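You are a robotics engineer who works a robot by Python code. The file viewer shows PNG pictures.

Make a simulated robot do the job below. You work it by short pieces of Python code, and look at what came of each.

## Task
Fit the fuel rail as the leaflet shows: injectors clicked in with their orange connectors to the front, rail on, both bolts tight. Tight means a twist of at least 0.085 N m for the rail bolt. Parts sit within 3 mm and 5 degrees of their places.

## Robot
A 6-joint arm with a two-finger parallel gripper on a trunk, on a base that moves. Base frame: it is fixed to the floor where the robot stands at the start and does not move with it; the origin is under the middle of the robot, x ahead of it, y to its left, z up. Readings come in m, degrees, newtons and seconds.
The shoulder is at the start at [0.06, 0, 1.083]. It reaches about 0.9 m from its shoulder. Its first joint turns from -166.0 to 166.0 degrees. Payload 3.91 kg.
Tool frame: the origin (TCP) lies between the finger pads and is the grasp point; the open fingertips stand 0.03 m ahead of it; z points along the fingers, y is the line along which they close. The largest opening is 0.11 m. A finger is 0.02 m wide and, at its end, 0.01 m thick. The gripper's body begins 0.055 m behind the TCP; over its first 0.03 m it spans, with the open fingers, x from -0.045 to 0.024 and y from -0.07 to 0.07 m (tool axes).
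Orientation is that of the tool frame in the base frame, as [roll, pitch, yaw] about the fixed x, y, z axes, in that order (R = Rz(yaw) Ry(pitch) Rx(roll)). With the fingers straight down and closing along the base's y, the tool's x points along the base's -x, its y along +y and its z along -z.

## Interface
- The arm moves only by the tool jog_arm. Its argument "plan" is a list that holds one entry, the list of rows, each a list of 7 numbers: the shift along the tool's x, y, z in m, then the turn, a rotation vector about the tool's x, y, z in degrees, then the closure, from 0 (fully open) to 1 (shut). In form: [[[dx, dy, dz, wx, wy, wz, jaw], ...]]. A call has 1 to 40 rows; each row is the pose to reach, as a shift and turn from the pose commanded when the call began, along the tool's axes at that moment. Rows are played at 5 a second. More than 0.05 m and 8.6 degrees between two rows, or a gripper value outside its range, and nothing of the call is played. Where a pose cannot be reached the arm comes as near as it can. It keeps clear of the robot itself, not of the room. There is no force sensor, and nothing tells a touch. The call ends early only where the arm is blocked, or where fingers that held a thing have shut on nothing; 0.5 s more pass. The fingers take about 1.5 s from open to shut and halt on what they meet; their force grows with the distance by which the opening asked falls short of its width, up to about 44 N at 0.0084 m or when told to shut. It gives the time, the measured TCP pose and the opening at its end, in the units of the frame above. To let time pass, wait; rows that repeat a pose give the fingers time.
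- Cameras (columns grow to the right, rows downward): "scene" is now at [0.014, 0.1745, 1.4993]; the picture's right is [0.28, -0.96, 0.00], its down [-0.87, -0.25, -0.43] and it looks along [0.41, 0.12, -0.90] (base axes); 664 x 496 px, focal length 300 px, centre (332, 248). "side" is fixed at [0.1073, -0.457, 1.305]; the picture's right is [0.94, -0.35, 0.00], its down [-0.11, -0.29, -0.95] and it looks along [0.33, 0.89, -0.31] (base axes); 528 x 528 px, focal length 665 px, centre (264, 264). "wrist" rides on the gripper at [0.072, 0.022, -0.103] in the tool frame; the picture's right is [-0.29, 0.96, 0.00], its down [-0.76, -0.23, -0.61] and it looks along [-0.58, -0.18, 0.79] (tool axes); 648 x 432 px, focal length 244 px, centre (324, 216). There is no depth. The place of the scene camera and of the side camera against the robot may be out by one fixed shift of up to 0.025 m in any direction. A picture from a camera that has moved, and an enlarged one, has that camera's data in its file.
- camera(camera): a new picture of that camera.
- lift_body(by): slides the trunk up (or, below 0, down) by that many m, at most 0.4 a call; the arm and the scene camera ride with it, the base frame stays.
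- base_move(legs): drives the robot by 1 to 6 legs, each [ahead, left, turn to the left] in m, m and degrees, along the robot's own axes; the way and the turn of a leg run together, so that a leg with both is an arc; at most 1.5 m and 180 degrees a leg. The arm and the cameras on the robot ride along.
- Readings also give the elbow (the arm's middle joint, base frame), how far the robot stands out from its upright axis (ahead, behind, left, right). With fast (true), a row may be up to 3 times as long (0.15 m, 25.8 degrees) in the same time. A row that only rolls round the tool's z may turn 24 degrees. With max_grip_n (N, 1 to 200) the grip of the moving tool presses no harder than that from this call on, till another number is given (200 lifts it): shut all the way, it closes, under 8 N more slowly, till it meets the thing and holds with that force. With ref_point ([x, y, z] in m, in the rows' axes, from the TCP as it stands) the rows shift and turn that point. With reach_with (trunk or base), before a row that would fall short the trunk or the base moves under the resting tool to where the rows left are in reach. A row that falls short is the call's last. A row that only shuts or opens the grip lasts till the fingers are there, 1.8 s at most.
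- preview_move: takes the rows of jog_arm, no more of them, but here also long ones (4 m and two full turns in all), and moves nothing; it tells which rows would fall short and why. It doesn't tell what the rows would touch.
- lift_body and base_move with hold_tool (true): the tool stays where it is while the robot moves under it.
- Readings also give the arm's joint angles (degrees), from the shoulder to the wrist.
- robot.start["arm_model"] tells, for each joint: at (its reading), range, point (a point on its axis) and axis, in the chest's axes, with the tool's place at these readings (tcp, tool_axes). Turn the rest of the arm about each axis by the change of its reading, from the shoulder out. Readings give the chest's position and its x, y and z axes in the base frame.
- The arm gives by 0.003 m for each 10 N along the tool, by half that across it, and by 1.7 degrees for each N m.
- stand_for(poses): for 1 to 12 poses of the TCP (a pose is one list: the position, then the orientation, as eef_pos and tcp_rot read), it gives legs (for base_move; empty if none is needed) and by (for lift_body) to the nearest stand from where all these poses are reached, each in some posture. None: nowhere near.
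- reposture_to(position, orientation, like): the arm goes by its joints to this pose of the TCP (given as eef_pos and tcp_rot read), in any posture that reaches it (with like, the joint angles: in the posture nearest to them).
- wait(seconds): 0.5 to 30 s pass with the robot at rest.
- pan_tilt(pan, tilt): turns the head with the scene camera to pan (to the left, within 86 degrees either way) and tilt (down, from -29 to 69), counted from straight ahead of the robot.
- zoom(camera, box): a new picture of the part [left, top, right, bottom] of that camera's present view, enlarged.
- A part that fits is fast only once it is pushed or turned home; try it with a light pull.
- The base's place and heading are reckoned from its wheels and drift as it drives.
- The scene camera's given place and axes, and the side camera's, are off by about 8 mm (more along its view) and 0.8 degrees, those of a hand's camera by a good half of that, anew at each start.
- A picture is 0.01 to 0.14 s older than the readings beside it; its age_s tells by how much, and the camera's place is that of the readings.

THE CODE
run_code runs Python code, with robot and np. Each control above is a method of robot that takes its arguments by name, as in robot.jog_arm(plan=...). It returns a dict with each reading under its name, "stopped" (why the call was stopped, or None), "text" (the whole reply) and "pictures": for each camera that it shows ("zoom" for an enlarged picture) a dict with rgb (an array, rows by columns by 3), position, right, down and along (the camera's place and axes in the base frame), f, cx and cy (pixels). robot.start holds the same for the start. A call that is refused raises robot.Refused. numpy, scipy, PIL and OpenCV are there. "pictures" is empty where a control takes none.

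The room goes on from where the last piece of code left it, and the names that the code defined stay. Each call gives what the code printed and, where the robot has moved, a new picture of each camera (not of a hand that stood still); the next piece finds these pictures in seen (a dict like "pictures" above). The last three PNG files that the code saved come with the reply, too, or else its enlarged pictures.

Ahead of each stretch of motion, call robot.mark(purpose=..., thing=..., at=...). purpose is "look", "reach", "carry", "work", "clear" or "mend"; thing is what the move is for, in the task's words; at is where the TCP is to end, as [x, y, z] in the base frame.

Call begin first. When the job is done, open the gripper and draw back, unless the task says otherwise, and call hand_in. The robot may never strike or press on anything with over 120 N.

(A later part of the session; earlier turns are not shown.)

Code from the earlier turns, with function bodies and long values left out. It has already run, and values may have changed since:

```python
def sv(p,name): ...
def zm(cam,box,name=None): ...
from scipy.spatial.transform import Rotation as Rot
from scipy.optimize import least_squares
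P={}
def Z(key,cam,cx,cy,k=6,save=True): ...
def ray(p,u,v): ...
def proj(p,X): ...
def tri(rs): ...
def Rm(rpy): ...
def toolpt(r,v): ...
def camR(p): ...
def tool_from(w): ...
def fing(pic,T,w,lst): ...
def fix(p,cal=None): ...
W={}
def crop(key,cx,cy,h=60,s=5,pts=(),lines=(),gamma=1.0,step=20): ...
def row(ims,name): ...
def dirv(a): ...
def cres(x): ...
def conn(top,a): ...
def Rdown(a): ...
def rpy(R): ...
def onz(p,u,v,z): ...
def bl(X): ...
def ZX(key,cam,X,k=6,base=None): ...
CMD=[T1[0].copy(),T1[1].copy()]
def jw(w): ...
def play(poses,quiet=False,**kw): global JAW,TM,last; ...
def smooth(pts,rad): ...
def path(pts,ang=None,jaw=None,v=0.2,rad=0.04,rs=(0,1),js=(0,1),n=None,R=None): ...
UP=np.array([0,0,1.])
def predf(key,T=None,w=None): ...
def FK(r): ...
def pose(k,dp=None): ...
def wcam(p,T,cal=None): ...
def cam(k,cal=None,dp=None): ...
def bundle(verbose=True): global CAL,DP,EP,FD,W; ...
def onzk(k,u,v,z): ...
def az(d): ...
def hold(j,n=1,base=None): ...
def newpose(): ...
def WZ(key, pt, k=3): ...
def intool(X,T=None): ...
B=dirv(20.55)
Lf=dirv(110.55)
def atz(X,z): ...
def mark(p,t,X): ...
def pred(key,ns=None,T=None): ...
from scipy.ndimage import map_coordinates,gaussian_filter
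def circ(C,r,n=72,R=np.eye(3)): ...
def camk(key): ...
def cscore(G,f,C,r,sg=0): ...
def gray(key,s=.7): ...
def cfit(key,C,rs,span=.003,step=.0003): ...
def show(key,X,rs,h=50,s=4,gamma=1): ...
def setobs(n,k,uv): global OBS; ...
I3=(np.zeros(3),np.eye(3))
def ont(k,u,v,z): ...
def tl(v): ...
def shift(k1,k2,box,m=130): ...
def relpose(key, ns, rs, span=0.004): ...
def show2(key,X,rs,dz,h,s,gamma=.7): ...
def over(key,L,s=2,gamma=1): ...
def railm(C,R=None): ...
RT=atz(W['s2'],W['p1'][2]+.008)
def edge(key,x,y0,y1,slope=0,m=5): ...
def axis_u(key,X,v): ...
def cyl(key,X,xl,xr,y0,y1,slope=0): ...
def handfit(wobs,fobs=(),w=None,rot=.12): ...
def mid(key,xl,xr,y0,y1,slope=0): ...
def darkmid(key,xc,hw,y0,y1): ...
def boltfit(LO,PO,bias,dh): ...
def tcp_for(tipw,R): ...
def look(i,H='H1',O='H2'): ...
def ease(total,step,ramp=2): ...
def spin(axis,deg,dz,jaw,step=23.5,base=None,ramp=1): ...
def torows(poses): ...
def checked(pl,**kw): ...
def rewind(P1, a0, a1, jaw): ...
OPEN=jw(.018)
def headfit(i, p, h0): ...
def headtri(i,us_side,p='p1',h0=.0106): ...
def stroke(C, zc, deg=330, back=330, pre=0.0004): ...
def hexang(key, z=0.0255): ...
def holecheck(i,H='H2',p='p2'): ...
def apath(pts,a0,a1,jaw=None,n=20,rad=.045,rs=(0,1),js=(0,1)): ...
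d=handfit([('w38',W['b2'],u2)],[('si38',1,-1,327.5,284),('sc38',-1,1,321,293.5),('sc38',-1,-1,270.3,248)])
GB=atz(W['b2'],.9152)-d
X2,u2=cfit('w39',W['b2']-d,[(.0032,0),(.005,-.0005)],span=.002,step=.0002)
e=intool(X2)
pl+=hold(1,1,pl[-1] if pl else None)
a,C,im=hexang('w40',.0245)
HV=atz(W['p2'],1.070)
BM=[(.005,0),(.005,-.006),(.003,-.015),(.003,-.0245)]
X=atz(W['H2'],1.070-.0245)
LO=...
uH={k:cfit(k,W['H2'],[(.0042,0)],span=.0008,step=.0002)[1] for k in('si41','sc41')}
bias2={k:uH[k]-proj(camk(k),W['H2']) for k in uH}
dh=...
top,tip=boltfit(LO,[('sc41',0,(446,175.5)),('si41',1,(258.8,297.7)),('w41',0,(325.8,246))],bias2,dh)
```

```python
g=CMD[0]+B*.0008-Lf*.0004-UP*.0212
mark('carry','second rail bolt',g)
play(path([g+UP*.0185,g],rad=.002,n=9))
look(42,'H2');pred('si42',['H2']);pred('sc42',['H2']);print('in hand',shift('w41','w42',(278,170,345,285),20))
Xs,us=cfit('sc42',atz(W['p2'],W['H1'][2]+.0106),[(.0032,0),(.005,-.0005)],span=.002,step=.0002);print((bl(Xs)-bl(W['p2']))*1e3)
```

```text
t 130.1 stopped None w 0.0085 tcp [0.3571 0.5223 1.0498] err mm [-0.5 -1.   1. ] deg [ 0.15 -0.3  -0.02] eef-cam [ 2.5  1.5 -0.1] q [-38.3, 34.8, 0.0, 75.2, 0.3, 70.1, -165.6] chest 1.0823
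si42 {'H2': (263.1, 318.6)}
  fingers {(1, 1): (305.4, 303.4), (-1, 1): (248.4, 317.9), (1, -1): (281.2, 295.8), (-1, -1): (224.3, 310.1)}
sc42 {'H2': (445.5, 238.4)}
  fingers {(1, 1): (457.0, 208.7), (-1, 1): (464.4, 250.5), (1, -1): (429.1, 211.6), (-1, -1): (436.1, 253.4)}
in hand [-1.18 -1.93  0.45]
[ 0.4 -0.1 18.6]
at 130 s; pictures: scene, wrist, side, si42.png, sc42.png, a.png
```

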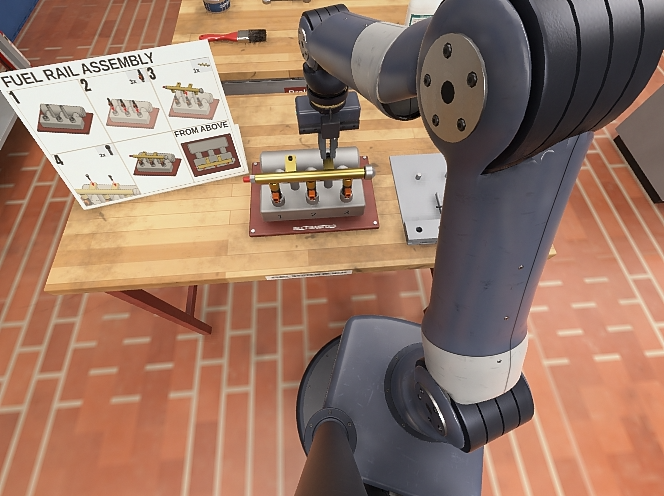

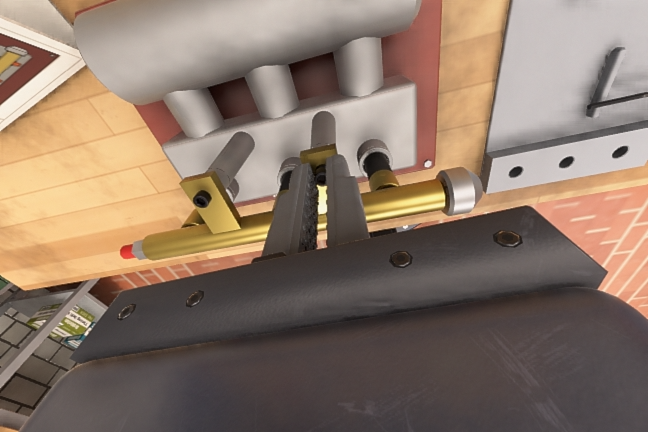

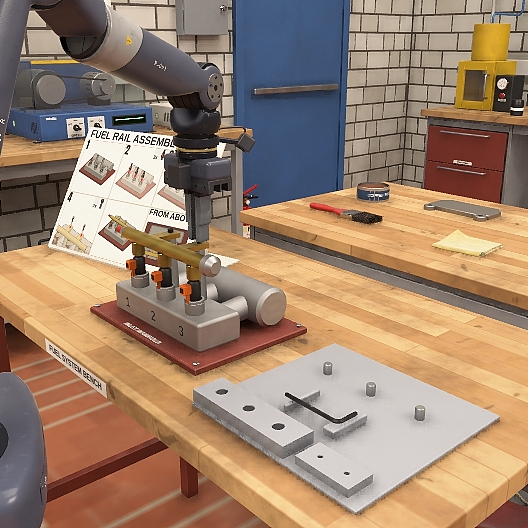

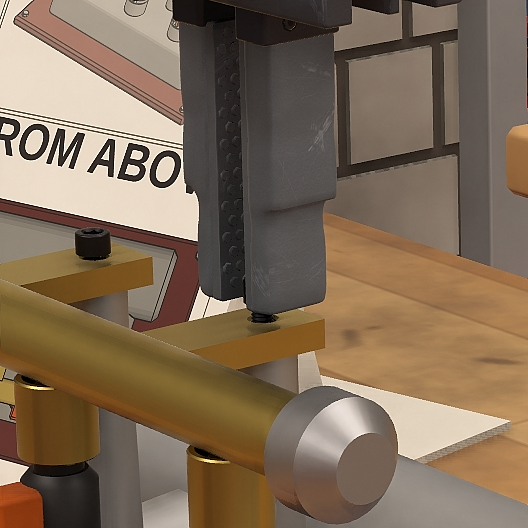

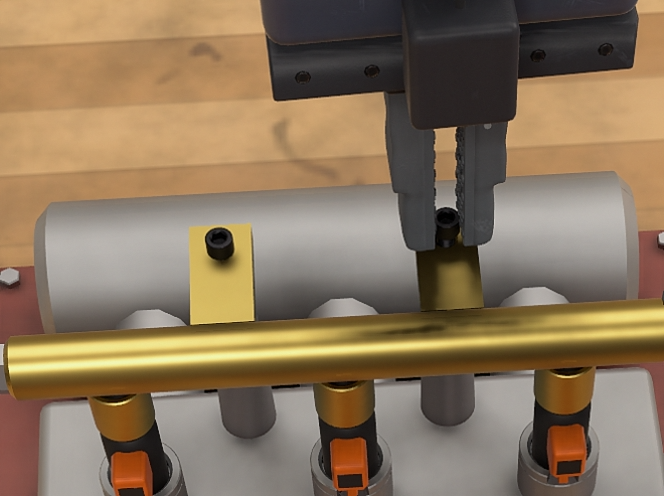

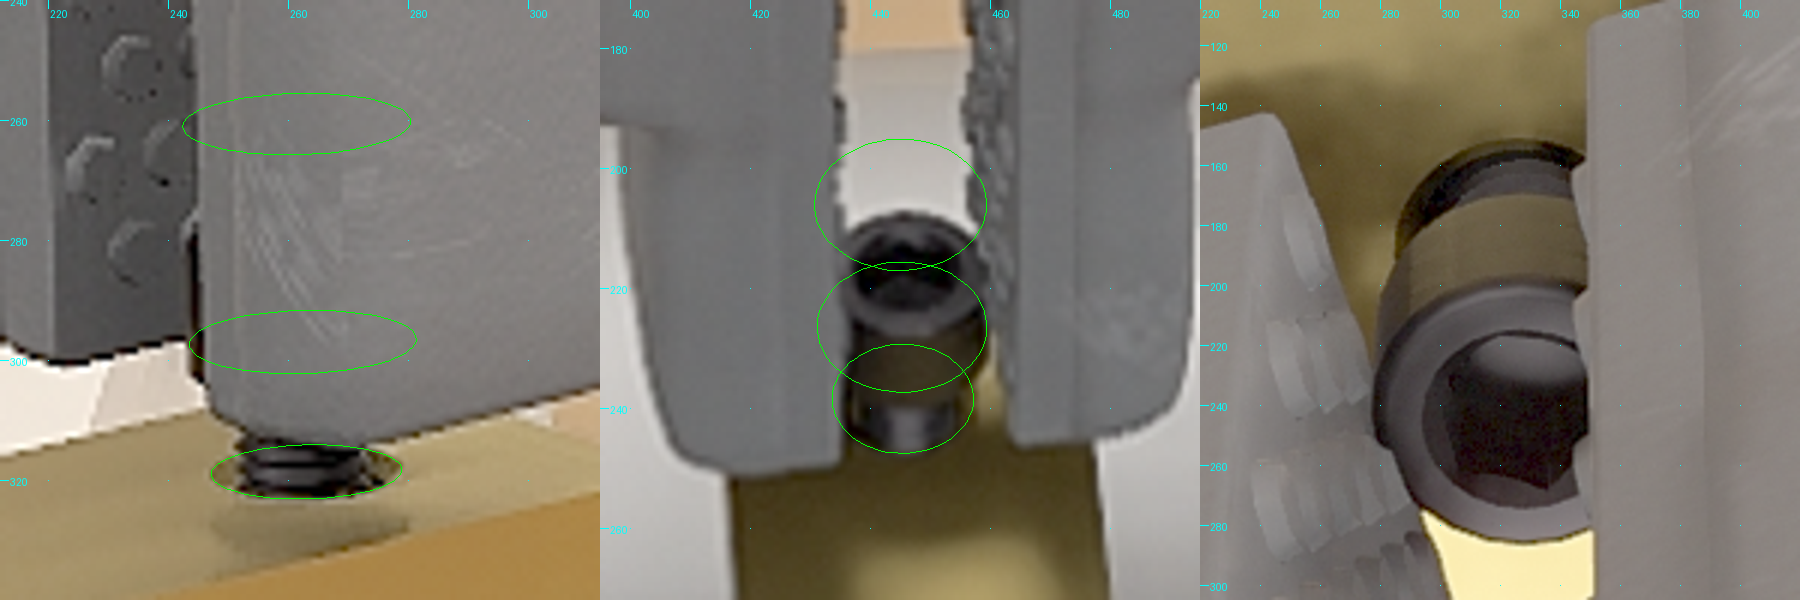

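```python
C2=atz(tl([-.0003,0,0]),W['H2'][2])
mark('work','second rail bolt',CMD[0]-UP*.001)
checked(spin(C2,330,-.001,1.0),fast=True)
def state(i,H,p):
    look(i,H);a,C,im=hexang('w%d'%i);print('hex',a,C);X=atz(W[p],W['H1'][2]);f=camk('si%d'%i)
    ft=[proj(f,tl(np.array([sx*.01,sy*last['width']/2,.03])+FD*[sx,sy,1])) for sx,sy in((-1,1),(-1,-1))]
    return [crop('si%d'%i,*proj(f,X+UP*.004),h=35,s=7,gamma=.6,lines=[proj(f,circ(X+UP*z,.005)) for z in(0,.006)],pts=ft,step=10),im]
row(state(43,'H2','p2'),'a.png');print(hexang('w42')[:2])
```

```text
t 133.7 stopped None w 0.0086 tcp [0.3568 0.5225 1.0484] err mm [-0.7 -0.9  0.6] deg [ 0.01 -0.03 -0.12] eef-cam [ 0.4  0.9 -0.3] q [-38.3, 34.8, 0.0, 75.4, 0.2, 69.8, 164.4] chest 1.0822
hex 55.0 [-1.  -0.3 25.5]
(np.float64(1.0), array([-0.9, -0.1, 25.5]))
at 134 s; pictures: scene, wrist, side, si43.png, sc43.png, a.png
```

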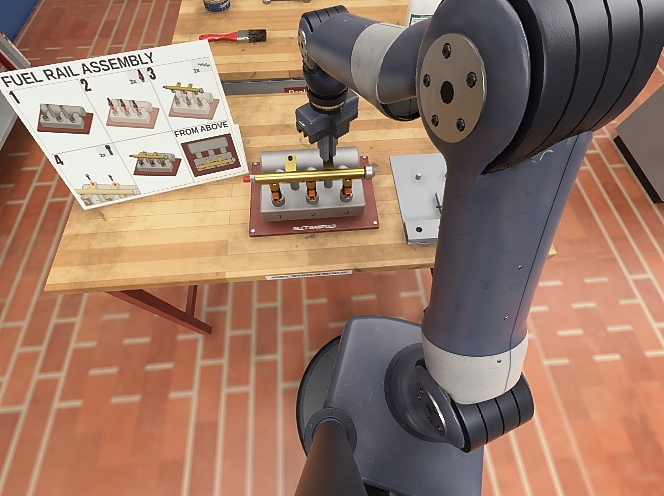

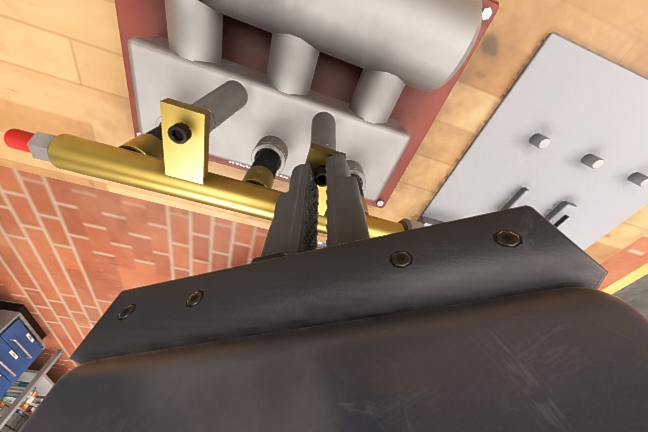

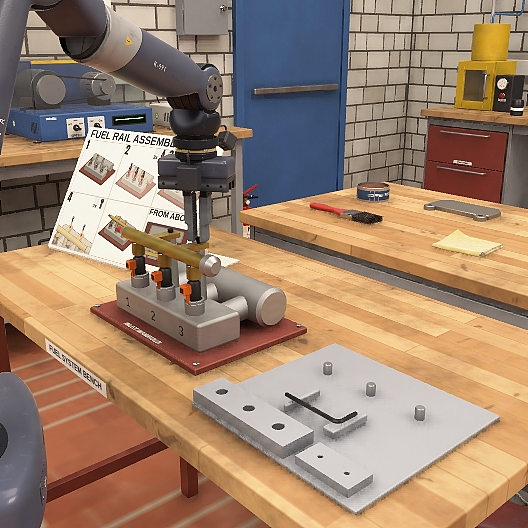

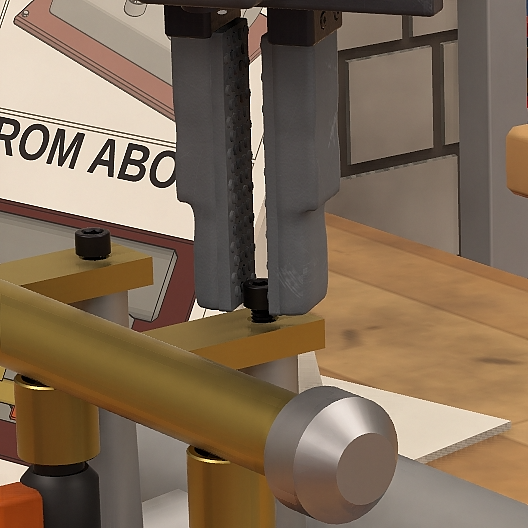

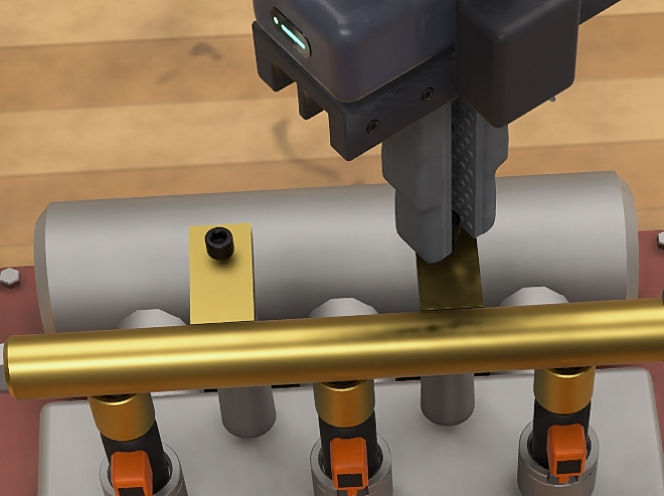

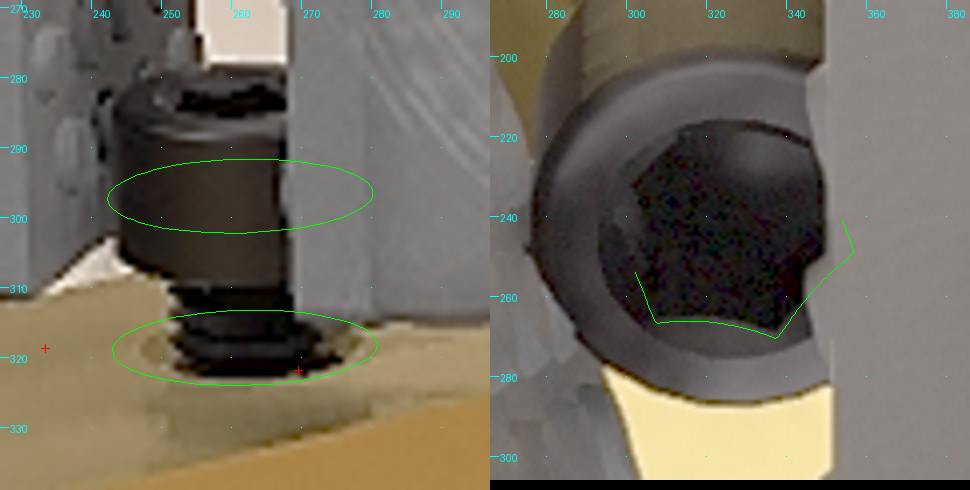

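```python
C2=atz(W['p2']+B*.0008-Lf*.0004,W['H2'][2])
mark('work','second rail bolt',atz(C2,1.0467))
ims=[]
for i,zc in((44,1.0492),(45,1.0485),(46,1.0479)):
    stroke(C2,zc,pre=.0003);ims+=state(i,'H2','p2')
    if last['stopped']: break
row(ims[::2],'a.png');row(ims[1::2],'b.png')
P['W46']=dict(robot.camera(camera='wrist')['pictures']['wrist'],cam='wrist')
```

```text
t 141.3 stopped None w 0.0086 tcp [0.3579 0.5232 1.0476] err mm [ 0.4 -0.1 -0.4] deg [0.07 0.25 0.  ] eef-cam [ 0.2 -0.2 -0. ] q [-38.3, 34.7, 0.0, 75.7, 0.3, 69.3, 164.5] chest 1.0822
hex 18.0 [ 0.  -1.  25.5]
t 148.9 stopped None w 0.0084 tcp [0.3569 0.5226 1.0467] err mm [-0.7 -0.6 -0.6] deg [ 0.36 -0.21  0.18] eef-cam [1.2 1.  0.6] q [-38.2, 35.0, 0.0, 75.4, 0.4, 69.6, 164.6] chest 1.0822
hex 49.0 [-2.  -0.5 25.5]
t 157.1 stopped None w 0.0086 tcp [0.3564 0.5216 1.0453] err mm [-1.2 -1.7 -1.3] deg [ 0.16 -0.07 -0.16] eef-cam [1.4 1.7 1.6] q [-38.3, 35.0, 0.0, 75.6, 0.3, 69.5, 164.3] chest 1.0821
hex 19.0 [-1.5 -0.3 25.5]
at 157 s; pictures: scene, wrist, side, sc46.png, a.png, b.png
```

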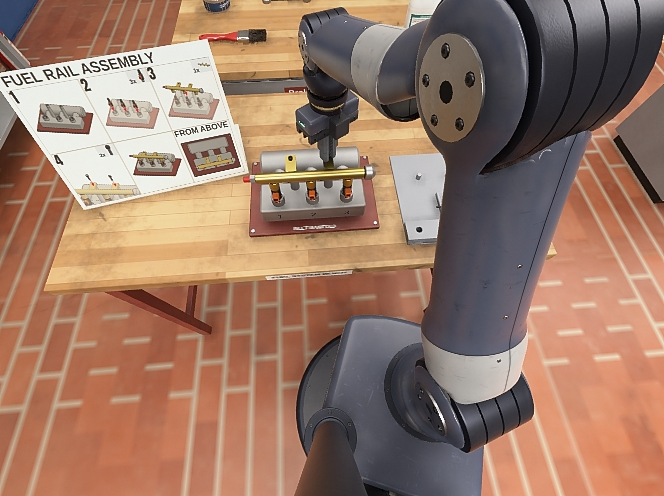

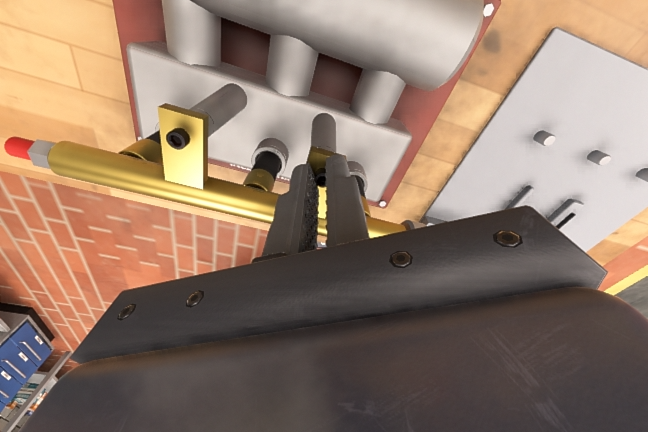

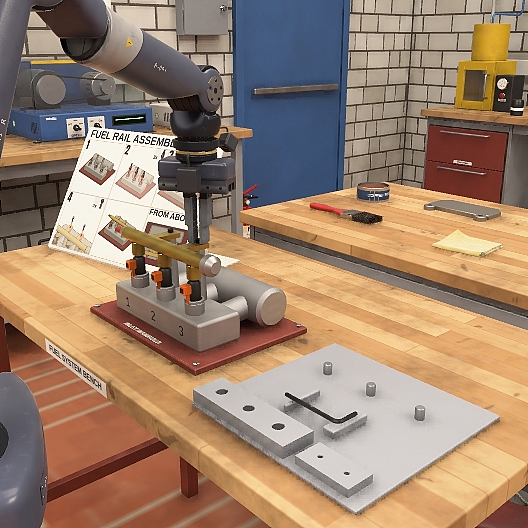

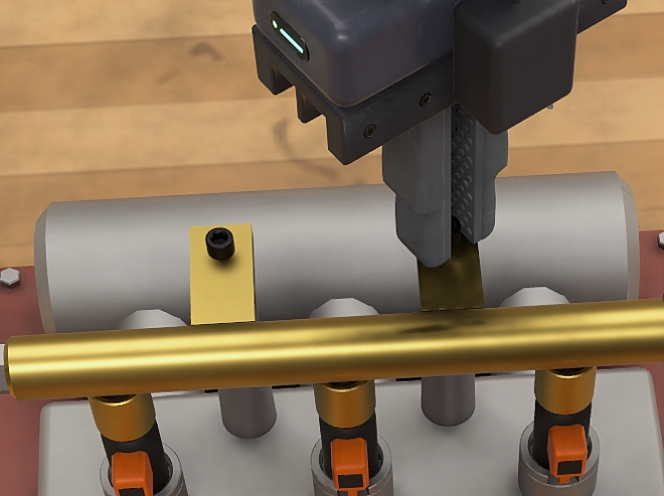

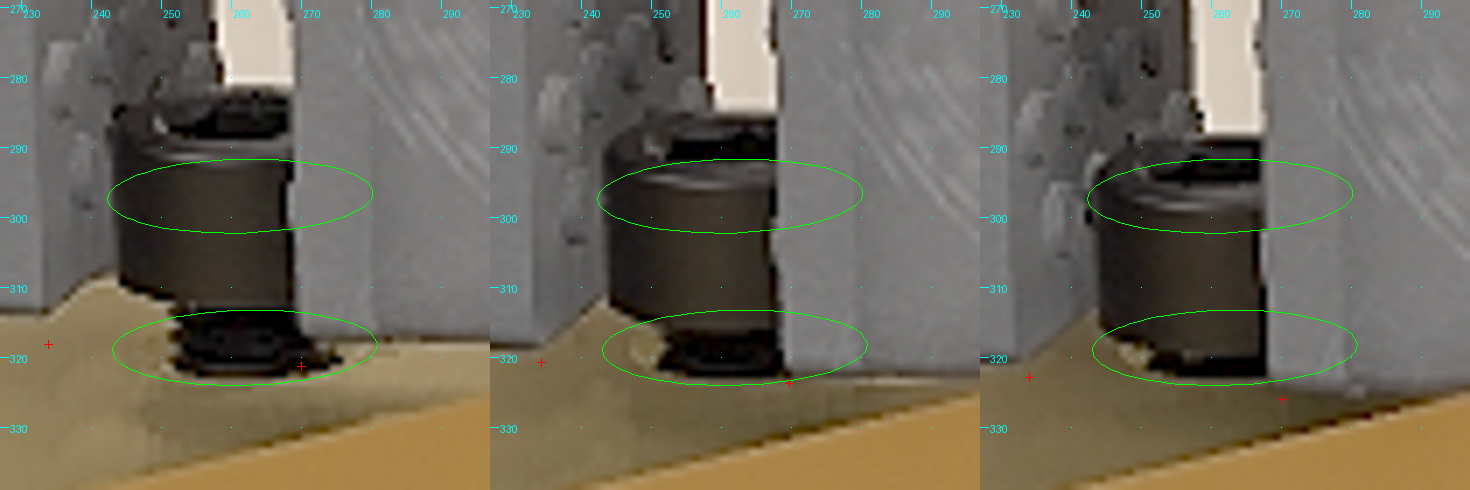

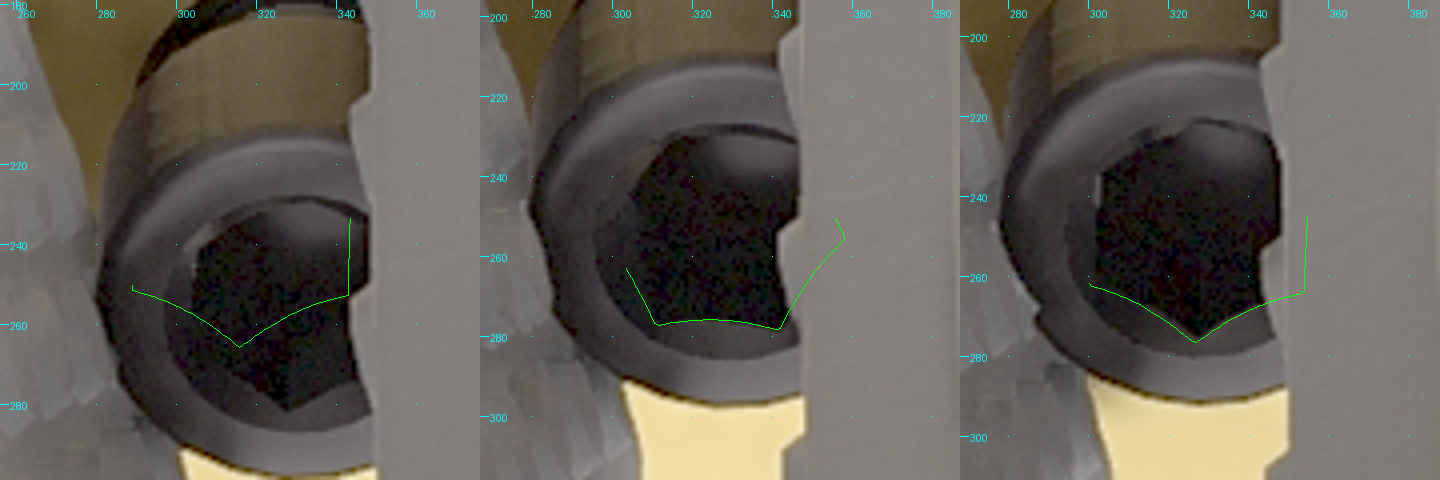

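```python
def feats(lst):
    f=wcam(dict(f=243.7,cx=324,cy=216),CMD);out=[]
    for u,v,z in lst: o,d=ray(f,u,v);out.append((u,v,intool(o+d*(z-o[2])/d[2])))
    return out
def snap(tag,F):
    for j,(u,v,_) in enumerate(F): Z('%s_%d'%(tag,j),'wrist',u,v,6,save=False)
def twist(t0,t1,F,h=55):
    ob=[]
    for j,(u,v,X) in enumerate(F):
        k='%s_%d'%(t0,j);a=proj(wcam(P[k],I3),X);box=[int(max(a[0]-h,12)),int(max(a[1]-h,12)),int(min(a[0]+h,636)),int(min(a[1]+h,420))]
        try: s=shift(k,'%s_%d'%(t1,j),box,70)
        except Exception as e: continue
        if s[2]>.85: ob.append((k,X,a+s[:2]))
    s=least_squares(lambda x:np.concatenate([proj(wcam(P[k],(x[:3],Rot.from_rotvec(x[3:]).as_matrix())),X)-uv for k,X,uv in ob]),np.zeros(6),x_scale=.001)
    sd=np.sqrt(np.diag(np.linalg.inv(s.jac.T@s.jac)))*max(.3,s.fun.std())
    print(t0,'->',t1,len(ob),'mm',(s.x[:3]*1e3).round(2),'deg',np.degrees(s.x[3:]).round(3),'sd yaw',np.degrees(sd[5]).round(3),'rms',s.fun.std().round(2));return np.degrees(s.x[5])
F2=feats([(30,150,1.012),(178,138,1.022),(488,10,.868),(383,203,.868),(546,140,.878),(600,158,.878),(520,192,.878),(185,108,1.012)])
snap('f46',F2)
C2=C2-B*.0006
mark('work','second rail bolt',atz(C2,1.0466))
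stroke(C2,1.0475,pre=0);row(state(47,'H2','p2'),'a.png')
snap('f47',F2);twist('f46','f47',F2)
```

```text
t 165.2 stopped None w 0.0085 tcp [0.3569 0.5238 1.0467] err mm [-0.1  0.7  0.1] deg [0.06 0.03 0.11] eef-cam [-0.7 -0.8  0. ] q [-38.4, 34.8, 0.0, 75.8, 0.1, 69.3, 164.7] chest 1.0822
hex 47.0 [ 0.1  0.  25.5]
f46 -> f47 8 mm [-0.74 -0.18 -0.66] deg [-0.19   0.081  0.247] sd yaw 0.007 rms 0.33
at 165 s; pictures: scene, wrist, side, si47.png, sc47.png, a.png
```

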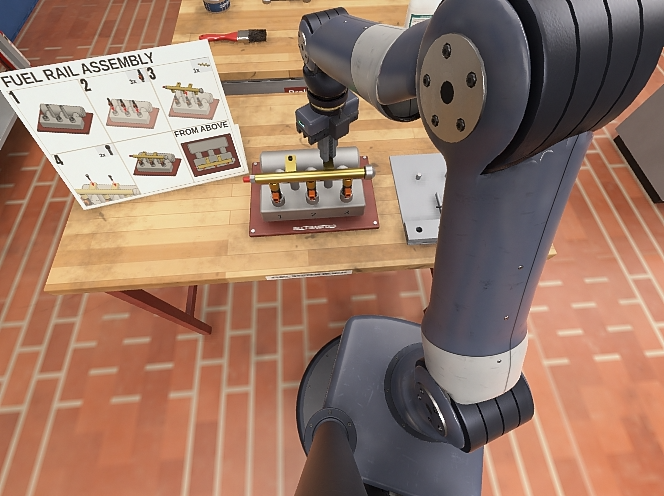

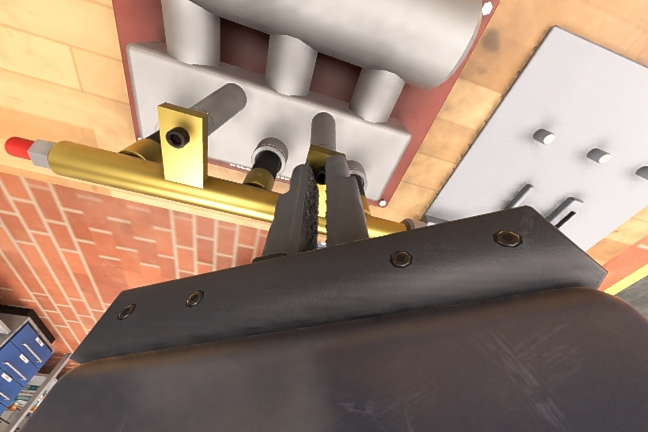

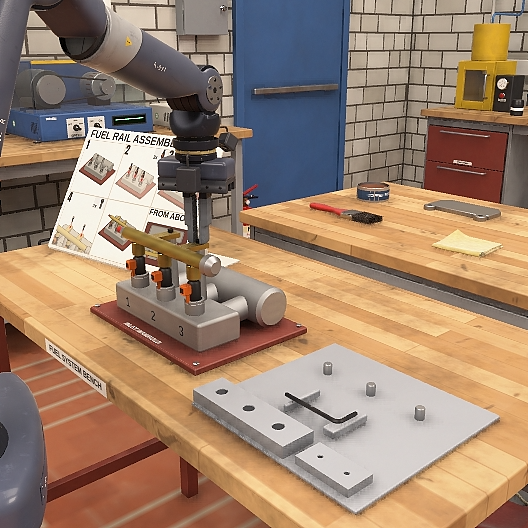

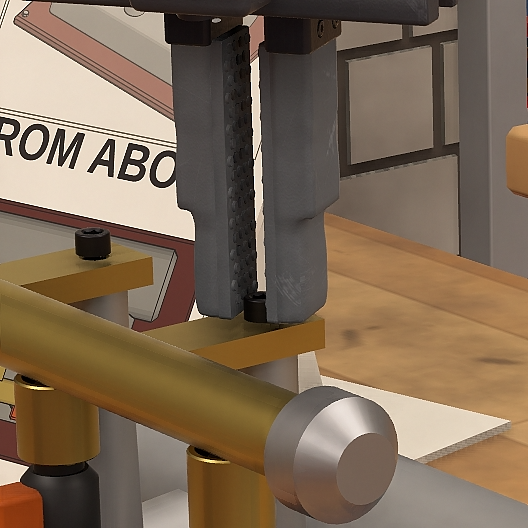

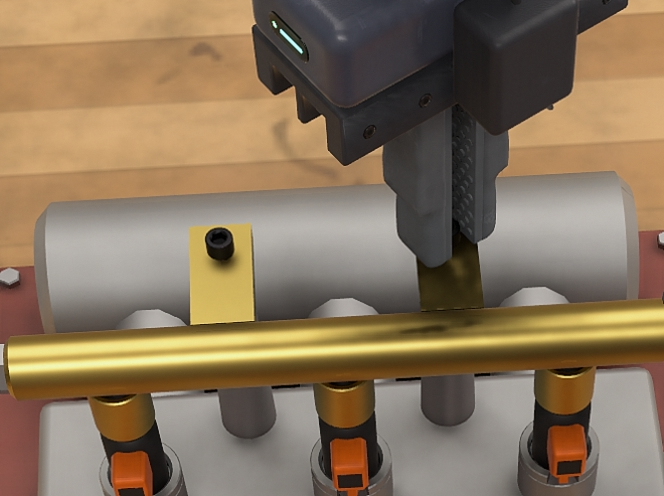

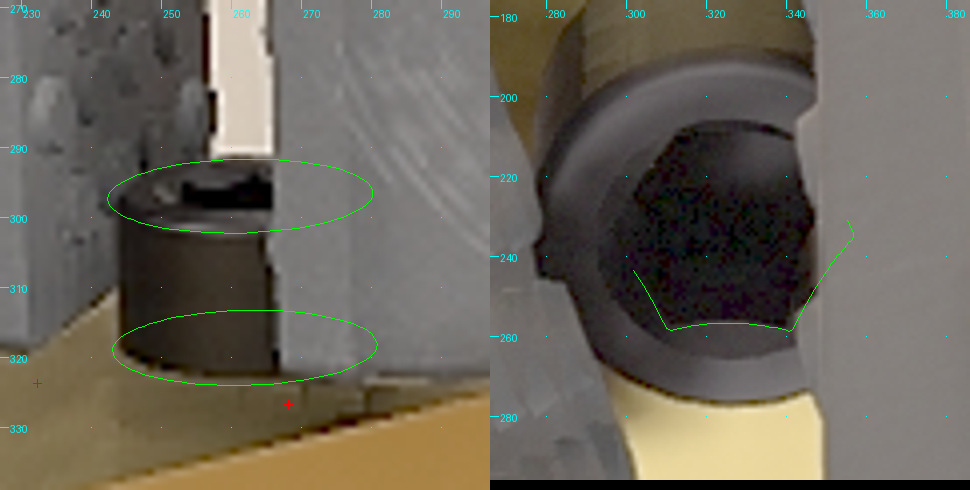

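```python
def regrip(C,zc,back):
    pl=hold(OPEN);bk=spin(C,-back,0,OPEN);g=atz(C,zc);p0=CMD[0].copy()
    pl+=[(p0+(g-p0)*min(1,(i+1)/3),R,j) for i,(p,R,j) in enumerate(bk)]
    return pl+hold(1,1,pl[-1])
mark('work','second rail bolt',atz(C2,1.0462))
pl=regrip(C2,1.0463,210);pl+=spin(C2,90,-.0001,1.0,base=pl[-1][:2],step=18)
checked(pl,fast=True)
row(state(48,'H2','p2'),'a.png');print('expected without slip',(47+210)%60)
```

```text
t 169.9 stopped None w 0.0085 tcp [0.3563 0.5219 1.0455] err mm [-0.7 -1.1 -0.7] deg [-0.03  0.15  0.19] eef-cam [0.9 1.5 0.7] q [-38.3, 35.0, 0.0, 75.6, 0.2, 69.6, 44.6] chest 1.0822
hex 39.0 [ 0.  -0.1 25.5]
expected without slip 17
at 170 s; pictures: scene, wrist, side, si48.png, sc48.png, a.png
```

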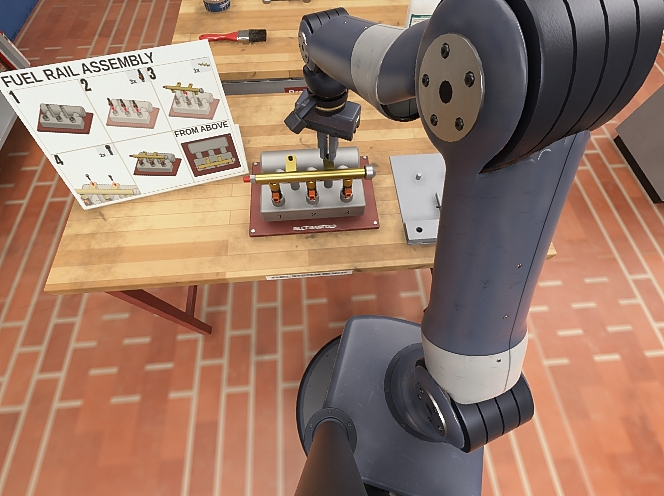

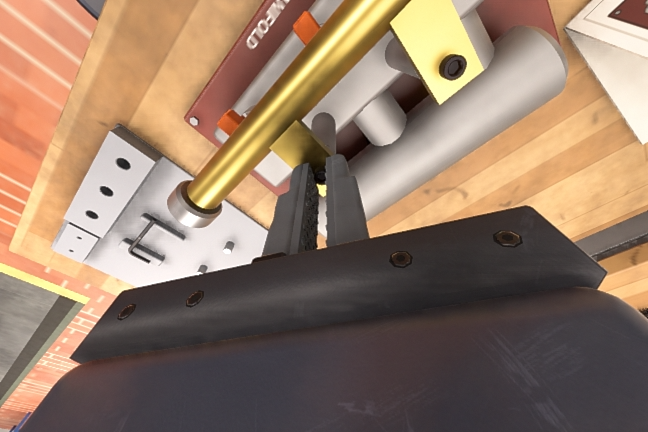

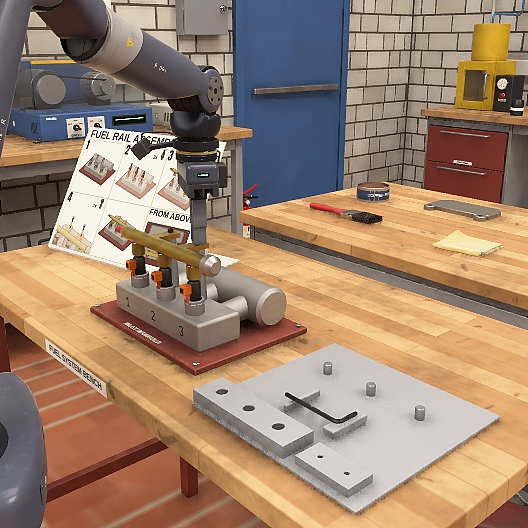

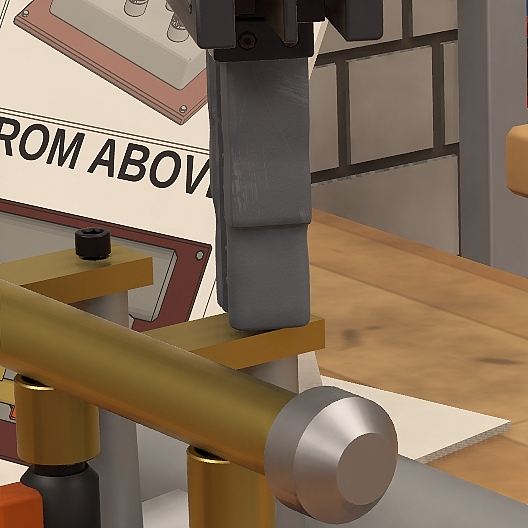

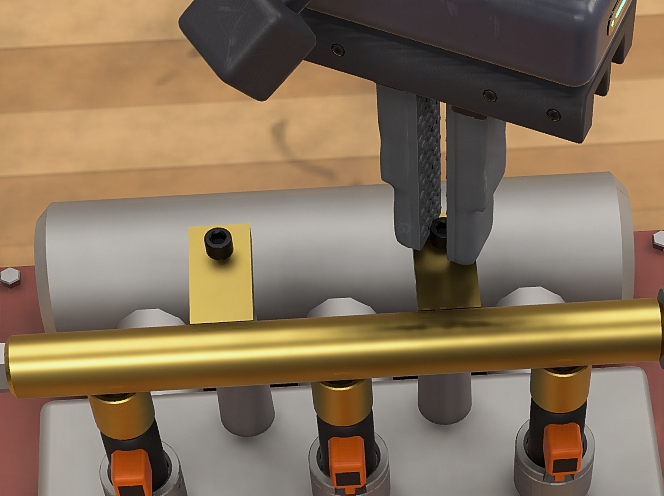

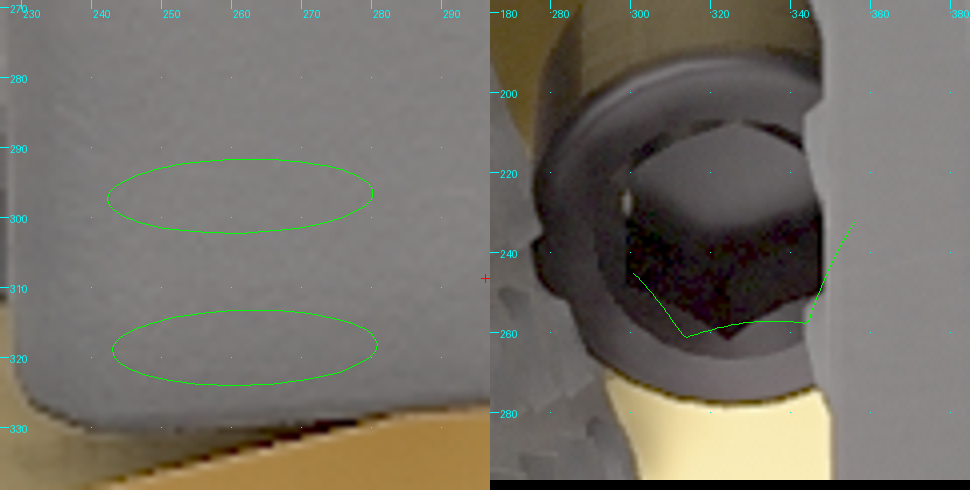

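```python
mark('work','second rail bolt',CMD[0])
checked(spin(C2,45,-.00005,1.0,step=16),fast=True)
def hexang(key,z=.0255):
    f=wcam(P[key],I3);G=gaussian_filter(np.sqrt(P[key]['rgb'].astype(float).mean(2)/255)*255,1.0)
    g=np.arange(-.0026,.002,.0001);c_=max(((x,y) for x in g for y in g[20:33]),key=lambda d:cscore(G,f,np.array([*d,z]),.0032)+cscore(G,f,np.array([*d,z+.0005]),.00495))
    C=np.array([*c_,z])
    def pts(a,s=1):
        t=np.radians(np.arange(165,246,2.));r_=.00262/np.cos((t-np.radians(a))%(np.pi/3)-np.pi/6);return np.c_[r_*s*np.cos(t),r_*s*np.sin(t),(.0032-r_)]+C
    smp=lambda q:map_coordinates(G,[q[:,1]-.5,q[:,0]-.5],order=1)
    A=np.arange(0,60,1.);S=[np.clip(smp(proj(f,pts(a,1.06)))-smp(proj(f,pts(a,.94))),-25,25).mean() for a in A];a=A[np.argmax(S)]
    return a,(C*1e3).round(2),crop(key,*proj(f,C),h=60,s=4,gamma=.45,lines=[proj(f,pts(a))])
row(state(49,'H2','p2'),'a.png');print([hexang(k)[0] for k in('w46','w47','w48')])
```

```text
t 171.1 stopped None w 0.0085 tcp [0.3567 0.5223 1.0462] err mm [-0.3 -0.8  0.1] deg [ 0.01 -0.09  0.32] eef-cam [ 0.2  0.9 -0.1] q [-38.4, 34.9, 0.0, 75.8, 0.0, 69.3, 89.8] chest 1.0822
hex 19.0 [-0.  -0.1 25.5]
[np.float64(16.0), np.float64(49.0), np.float64(18.0)]
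at 171 s; pictures: scene, wrist, side, si49.png, sc49.png, a.png
```

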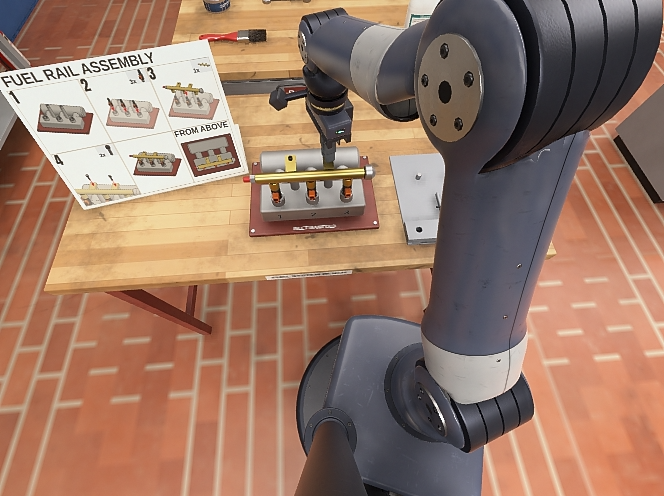

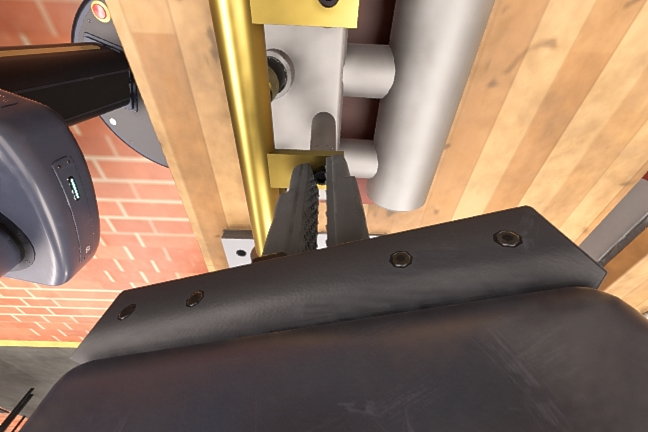

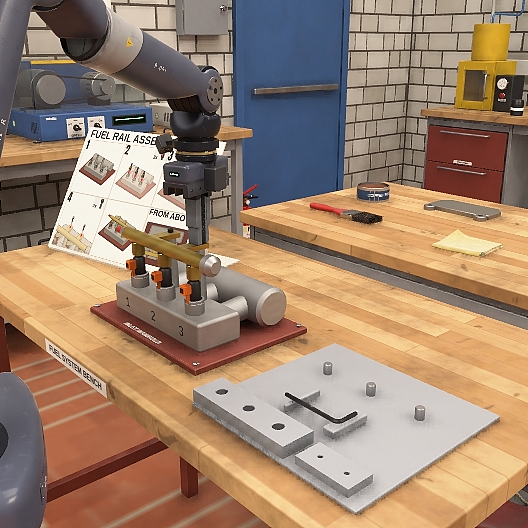

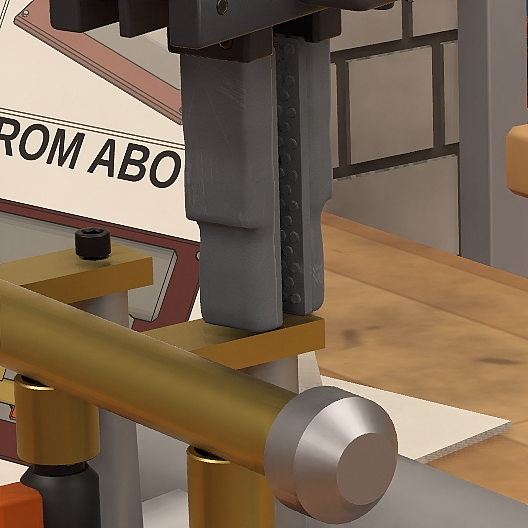

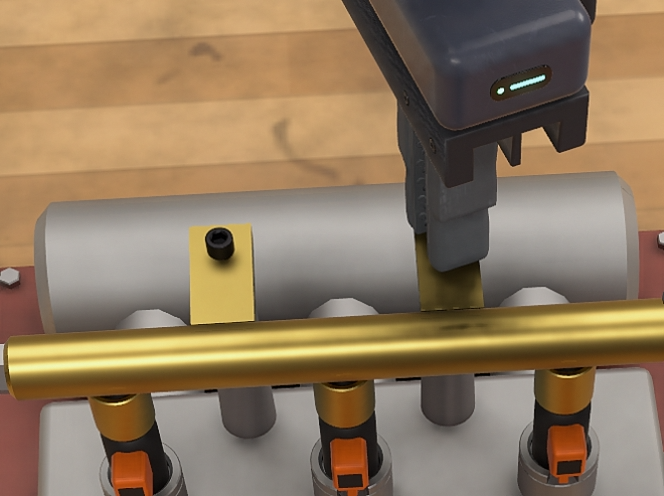

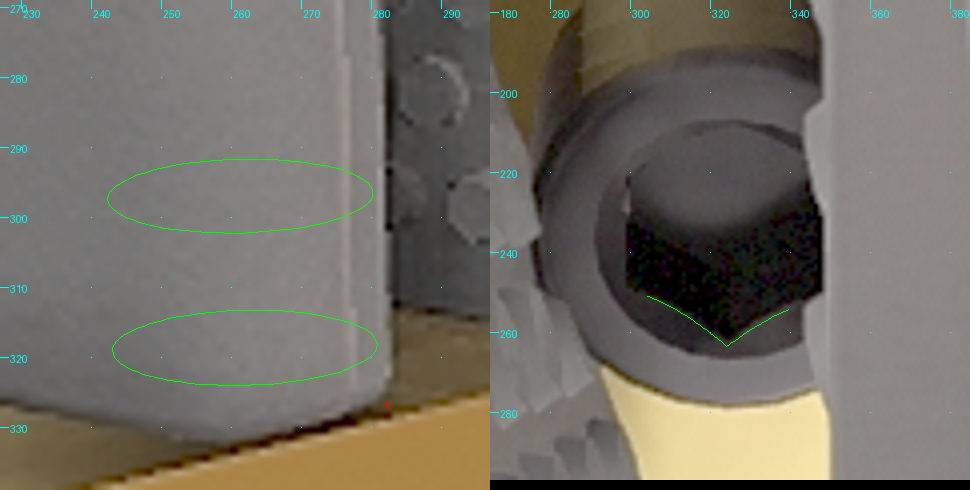

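```python
mark('work','second rail bolt',CMD[0])
checked(spin(C2,75,-.00005,1.0,step=16),fast=True)
ims=state(50,'H2','p2');X=atz(W['p2'],W['H1'][2]);f=camk('si50')
row(ims+[crop(k,*proj(f,X+UP*.004),h=24,s=10,gamma=.6,step=10) for k in('si47','si50')],'a.png')
snap('f50',F2);twist('f47','f50',F2);twist('f46','f50',F2)
def topedge(k,x0=258,x1=265,y0=272,y1=302):
    g=P[k]['rgb'][y0:y1,x0:x1].astype(float).mean((1,2));q=np.maximum(-np.diff(g),0);i=q.argmax();return round((np.arange(i-1,i+2)*q[i-1:i+2]).sum()/q[i-1:i+2].sum()+1+y0,2)
print([topedge('si%d'%i,260,265) for i in(43,44,45,46,47,50)])
```

```text
t 172.7 stopped None w 0.008 tcp [0.3562 0.5215 1.0455] err mm [-0.8 -1.5 -0.6] deg [-0.01 -0.06 -0.15] eef-cam [0.5 1.9 0.5] q [-38.4, 34.9, 0.0, 75.8, 0.1, 69.3, 164.4] chest 1.0822
hex 52.0 [-0.3 -0.1 25.5]
f47 -> f50 8 mm [-0.01 -0.02  1.38] deg [-0.006 -0.114 -0.344] sd yaw 0.009 rms 0.39
f46 -> f50 8 mm [-0.79 -0.2   0.71] deg [-0.199 -0.016 -0.088] sd yaw 0.007 rms 0.33
[np.float64(278.17), np.float64(281.23), np.float64(284.95), np.float64(288.25), np.float64(291.15), np.float64(293.18)]
at 173 s; pictures: scene, wrist, side, si50.png, sc50.png, a.png
```

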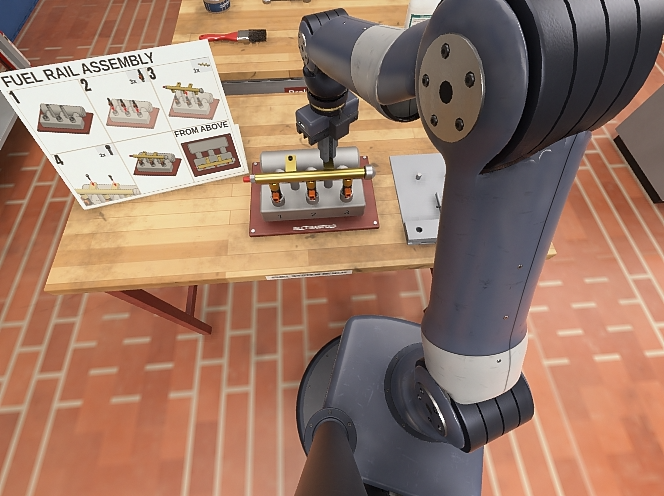

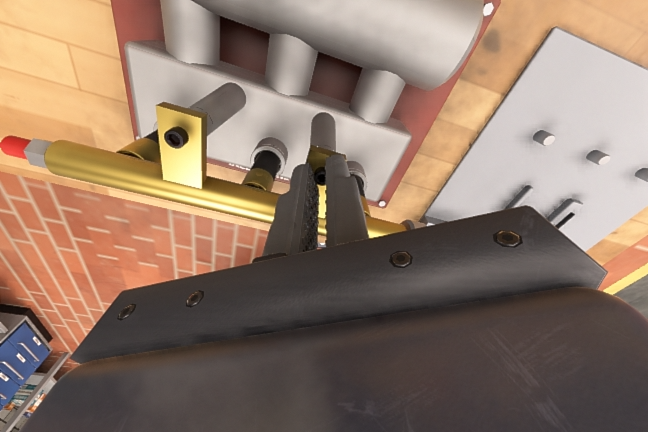

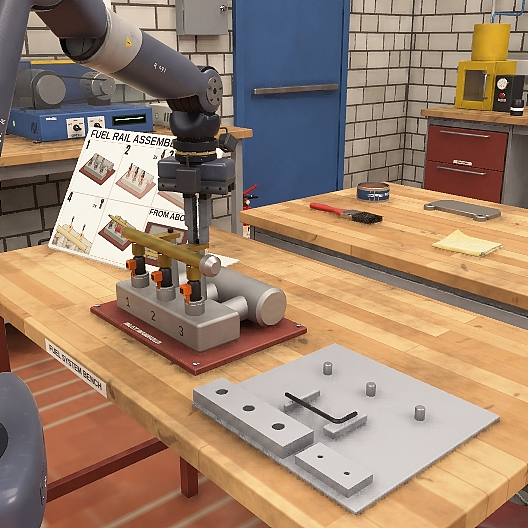

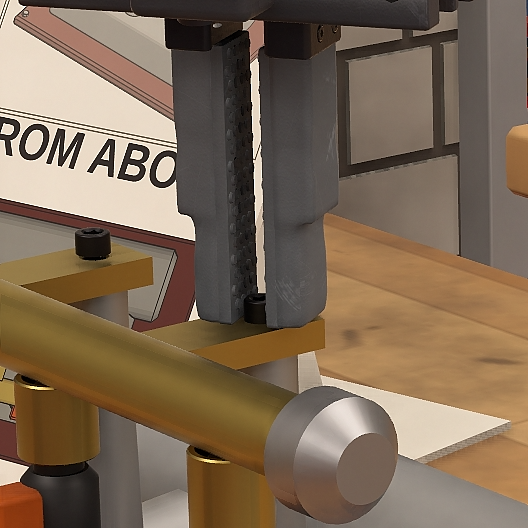

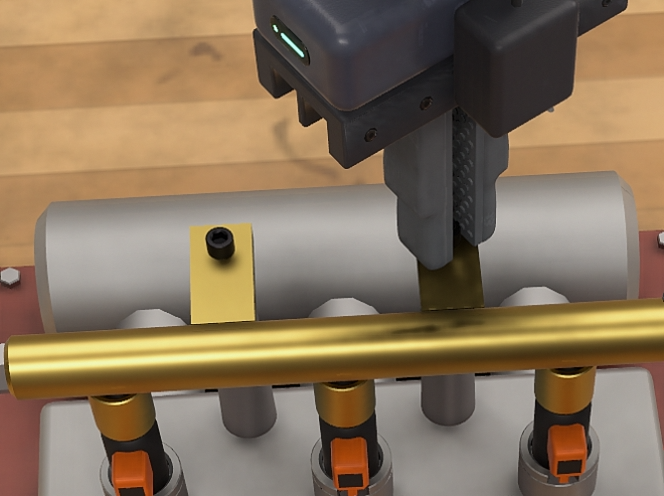

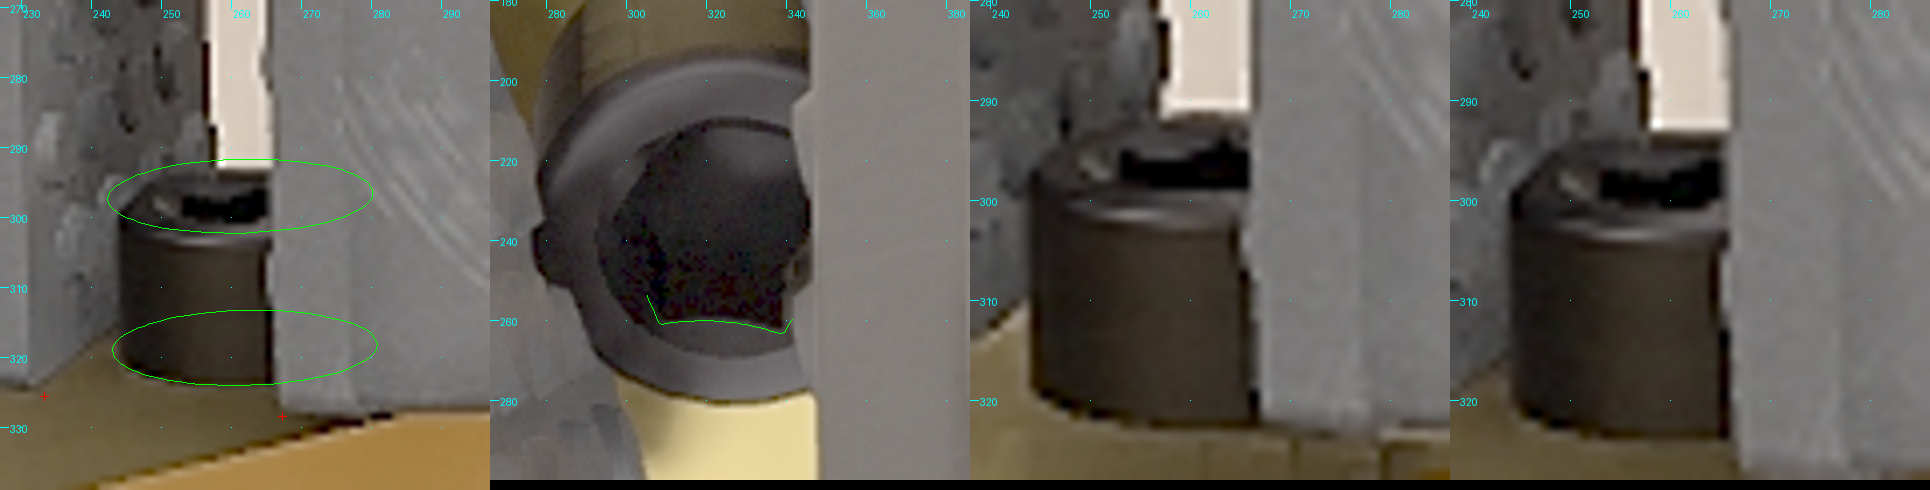

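```python
mark('work','second rail bolt',CMD[0])
play(spin(C2,2.0,0,1.0,step=.45))
snap('f51',F2);y=twist('f50','f51',F2);print('lag gained',2-y)
WZ('w51',[0,0,.03],k=6);print(hexang('w51')[:2])
```

```text
t 174.1 stopped None w 0.0084 tcp [0.3563 0.5226 1.0438] err mm [-0.7 -0.4 -2.3] deg [ 0.33 -0.25 -0.07] eef-cam [0.6 0.8 2.2] q [-38.2, 35.0, 0.0, 75.6, 0.3, 69.5, 166.2] chest 1.0821
f50 -> f51 7 mm [-0.1   0.13 -0.05] deg [ 0.321 -0.093  1.998] sd yaw 0.027 rms 0.85
lag gained 0.001712724110358499
(np.float64(51.0), array([-0.3, -0.1, 25.5]))
at 174 s; pictures: scene, wrist, side, w51.png
```

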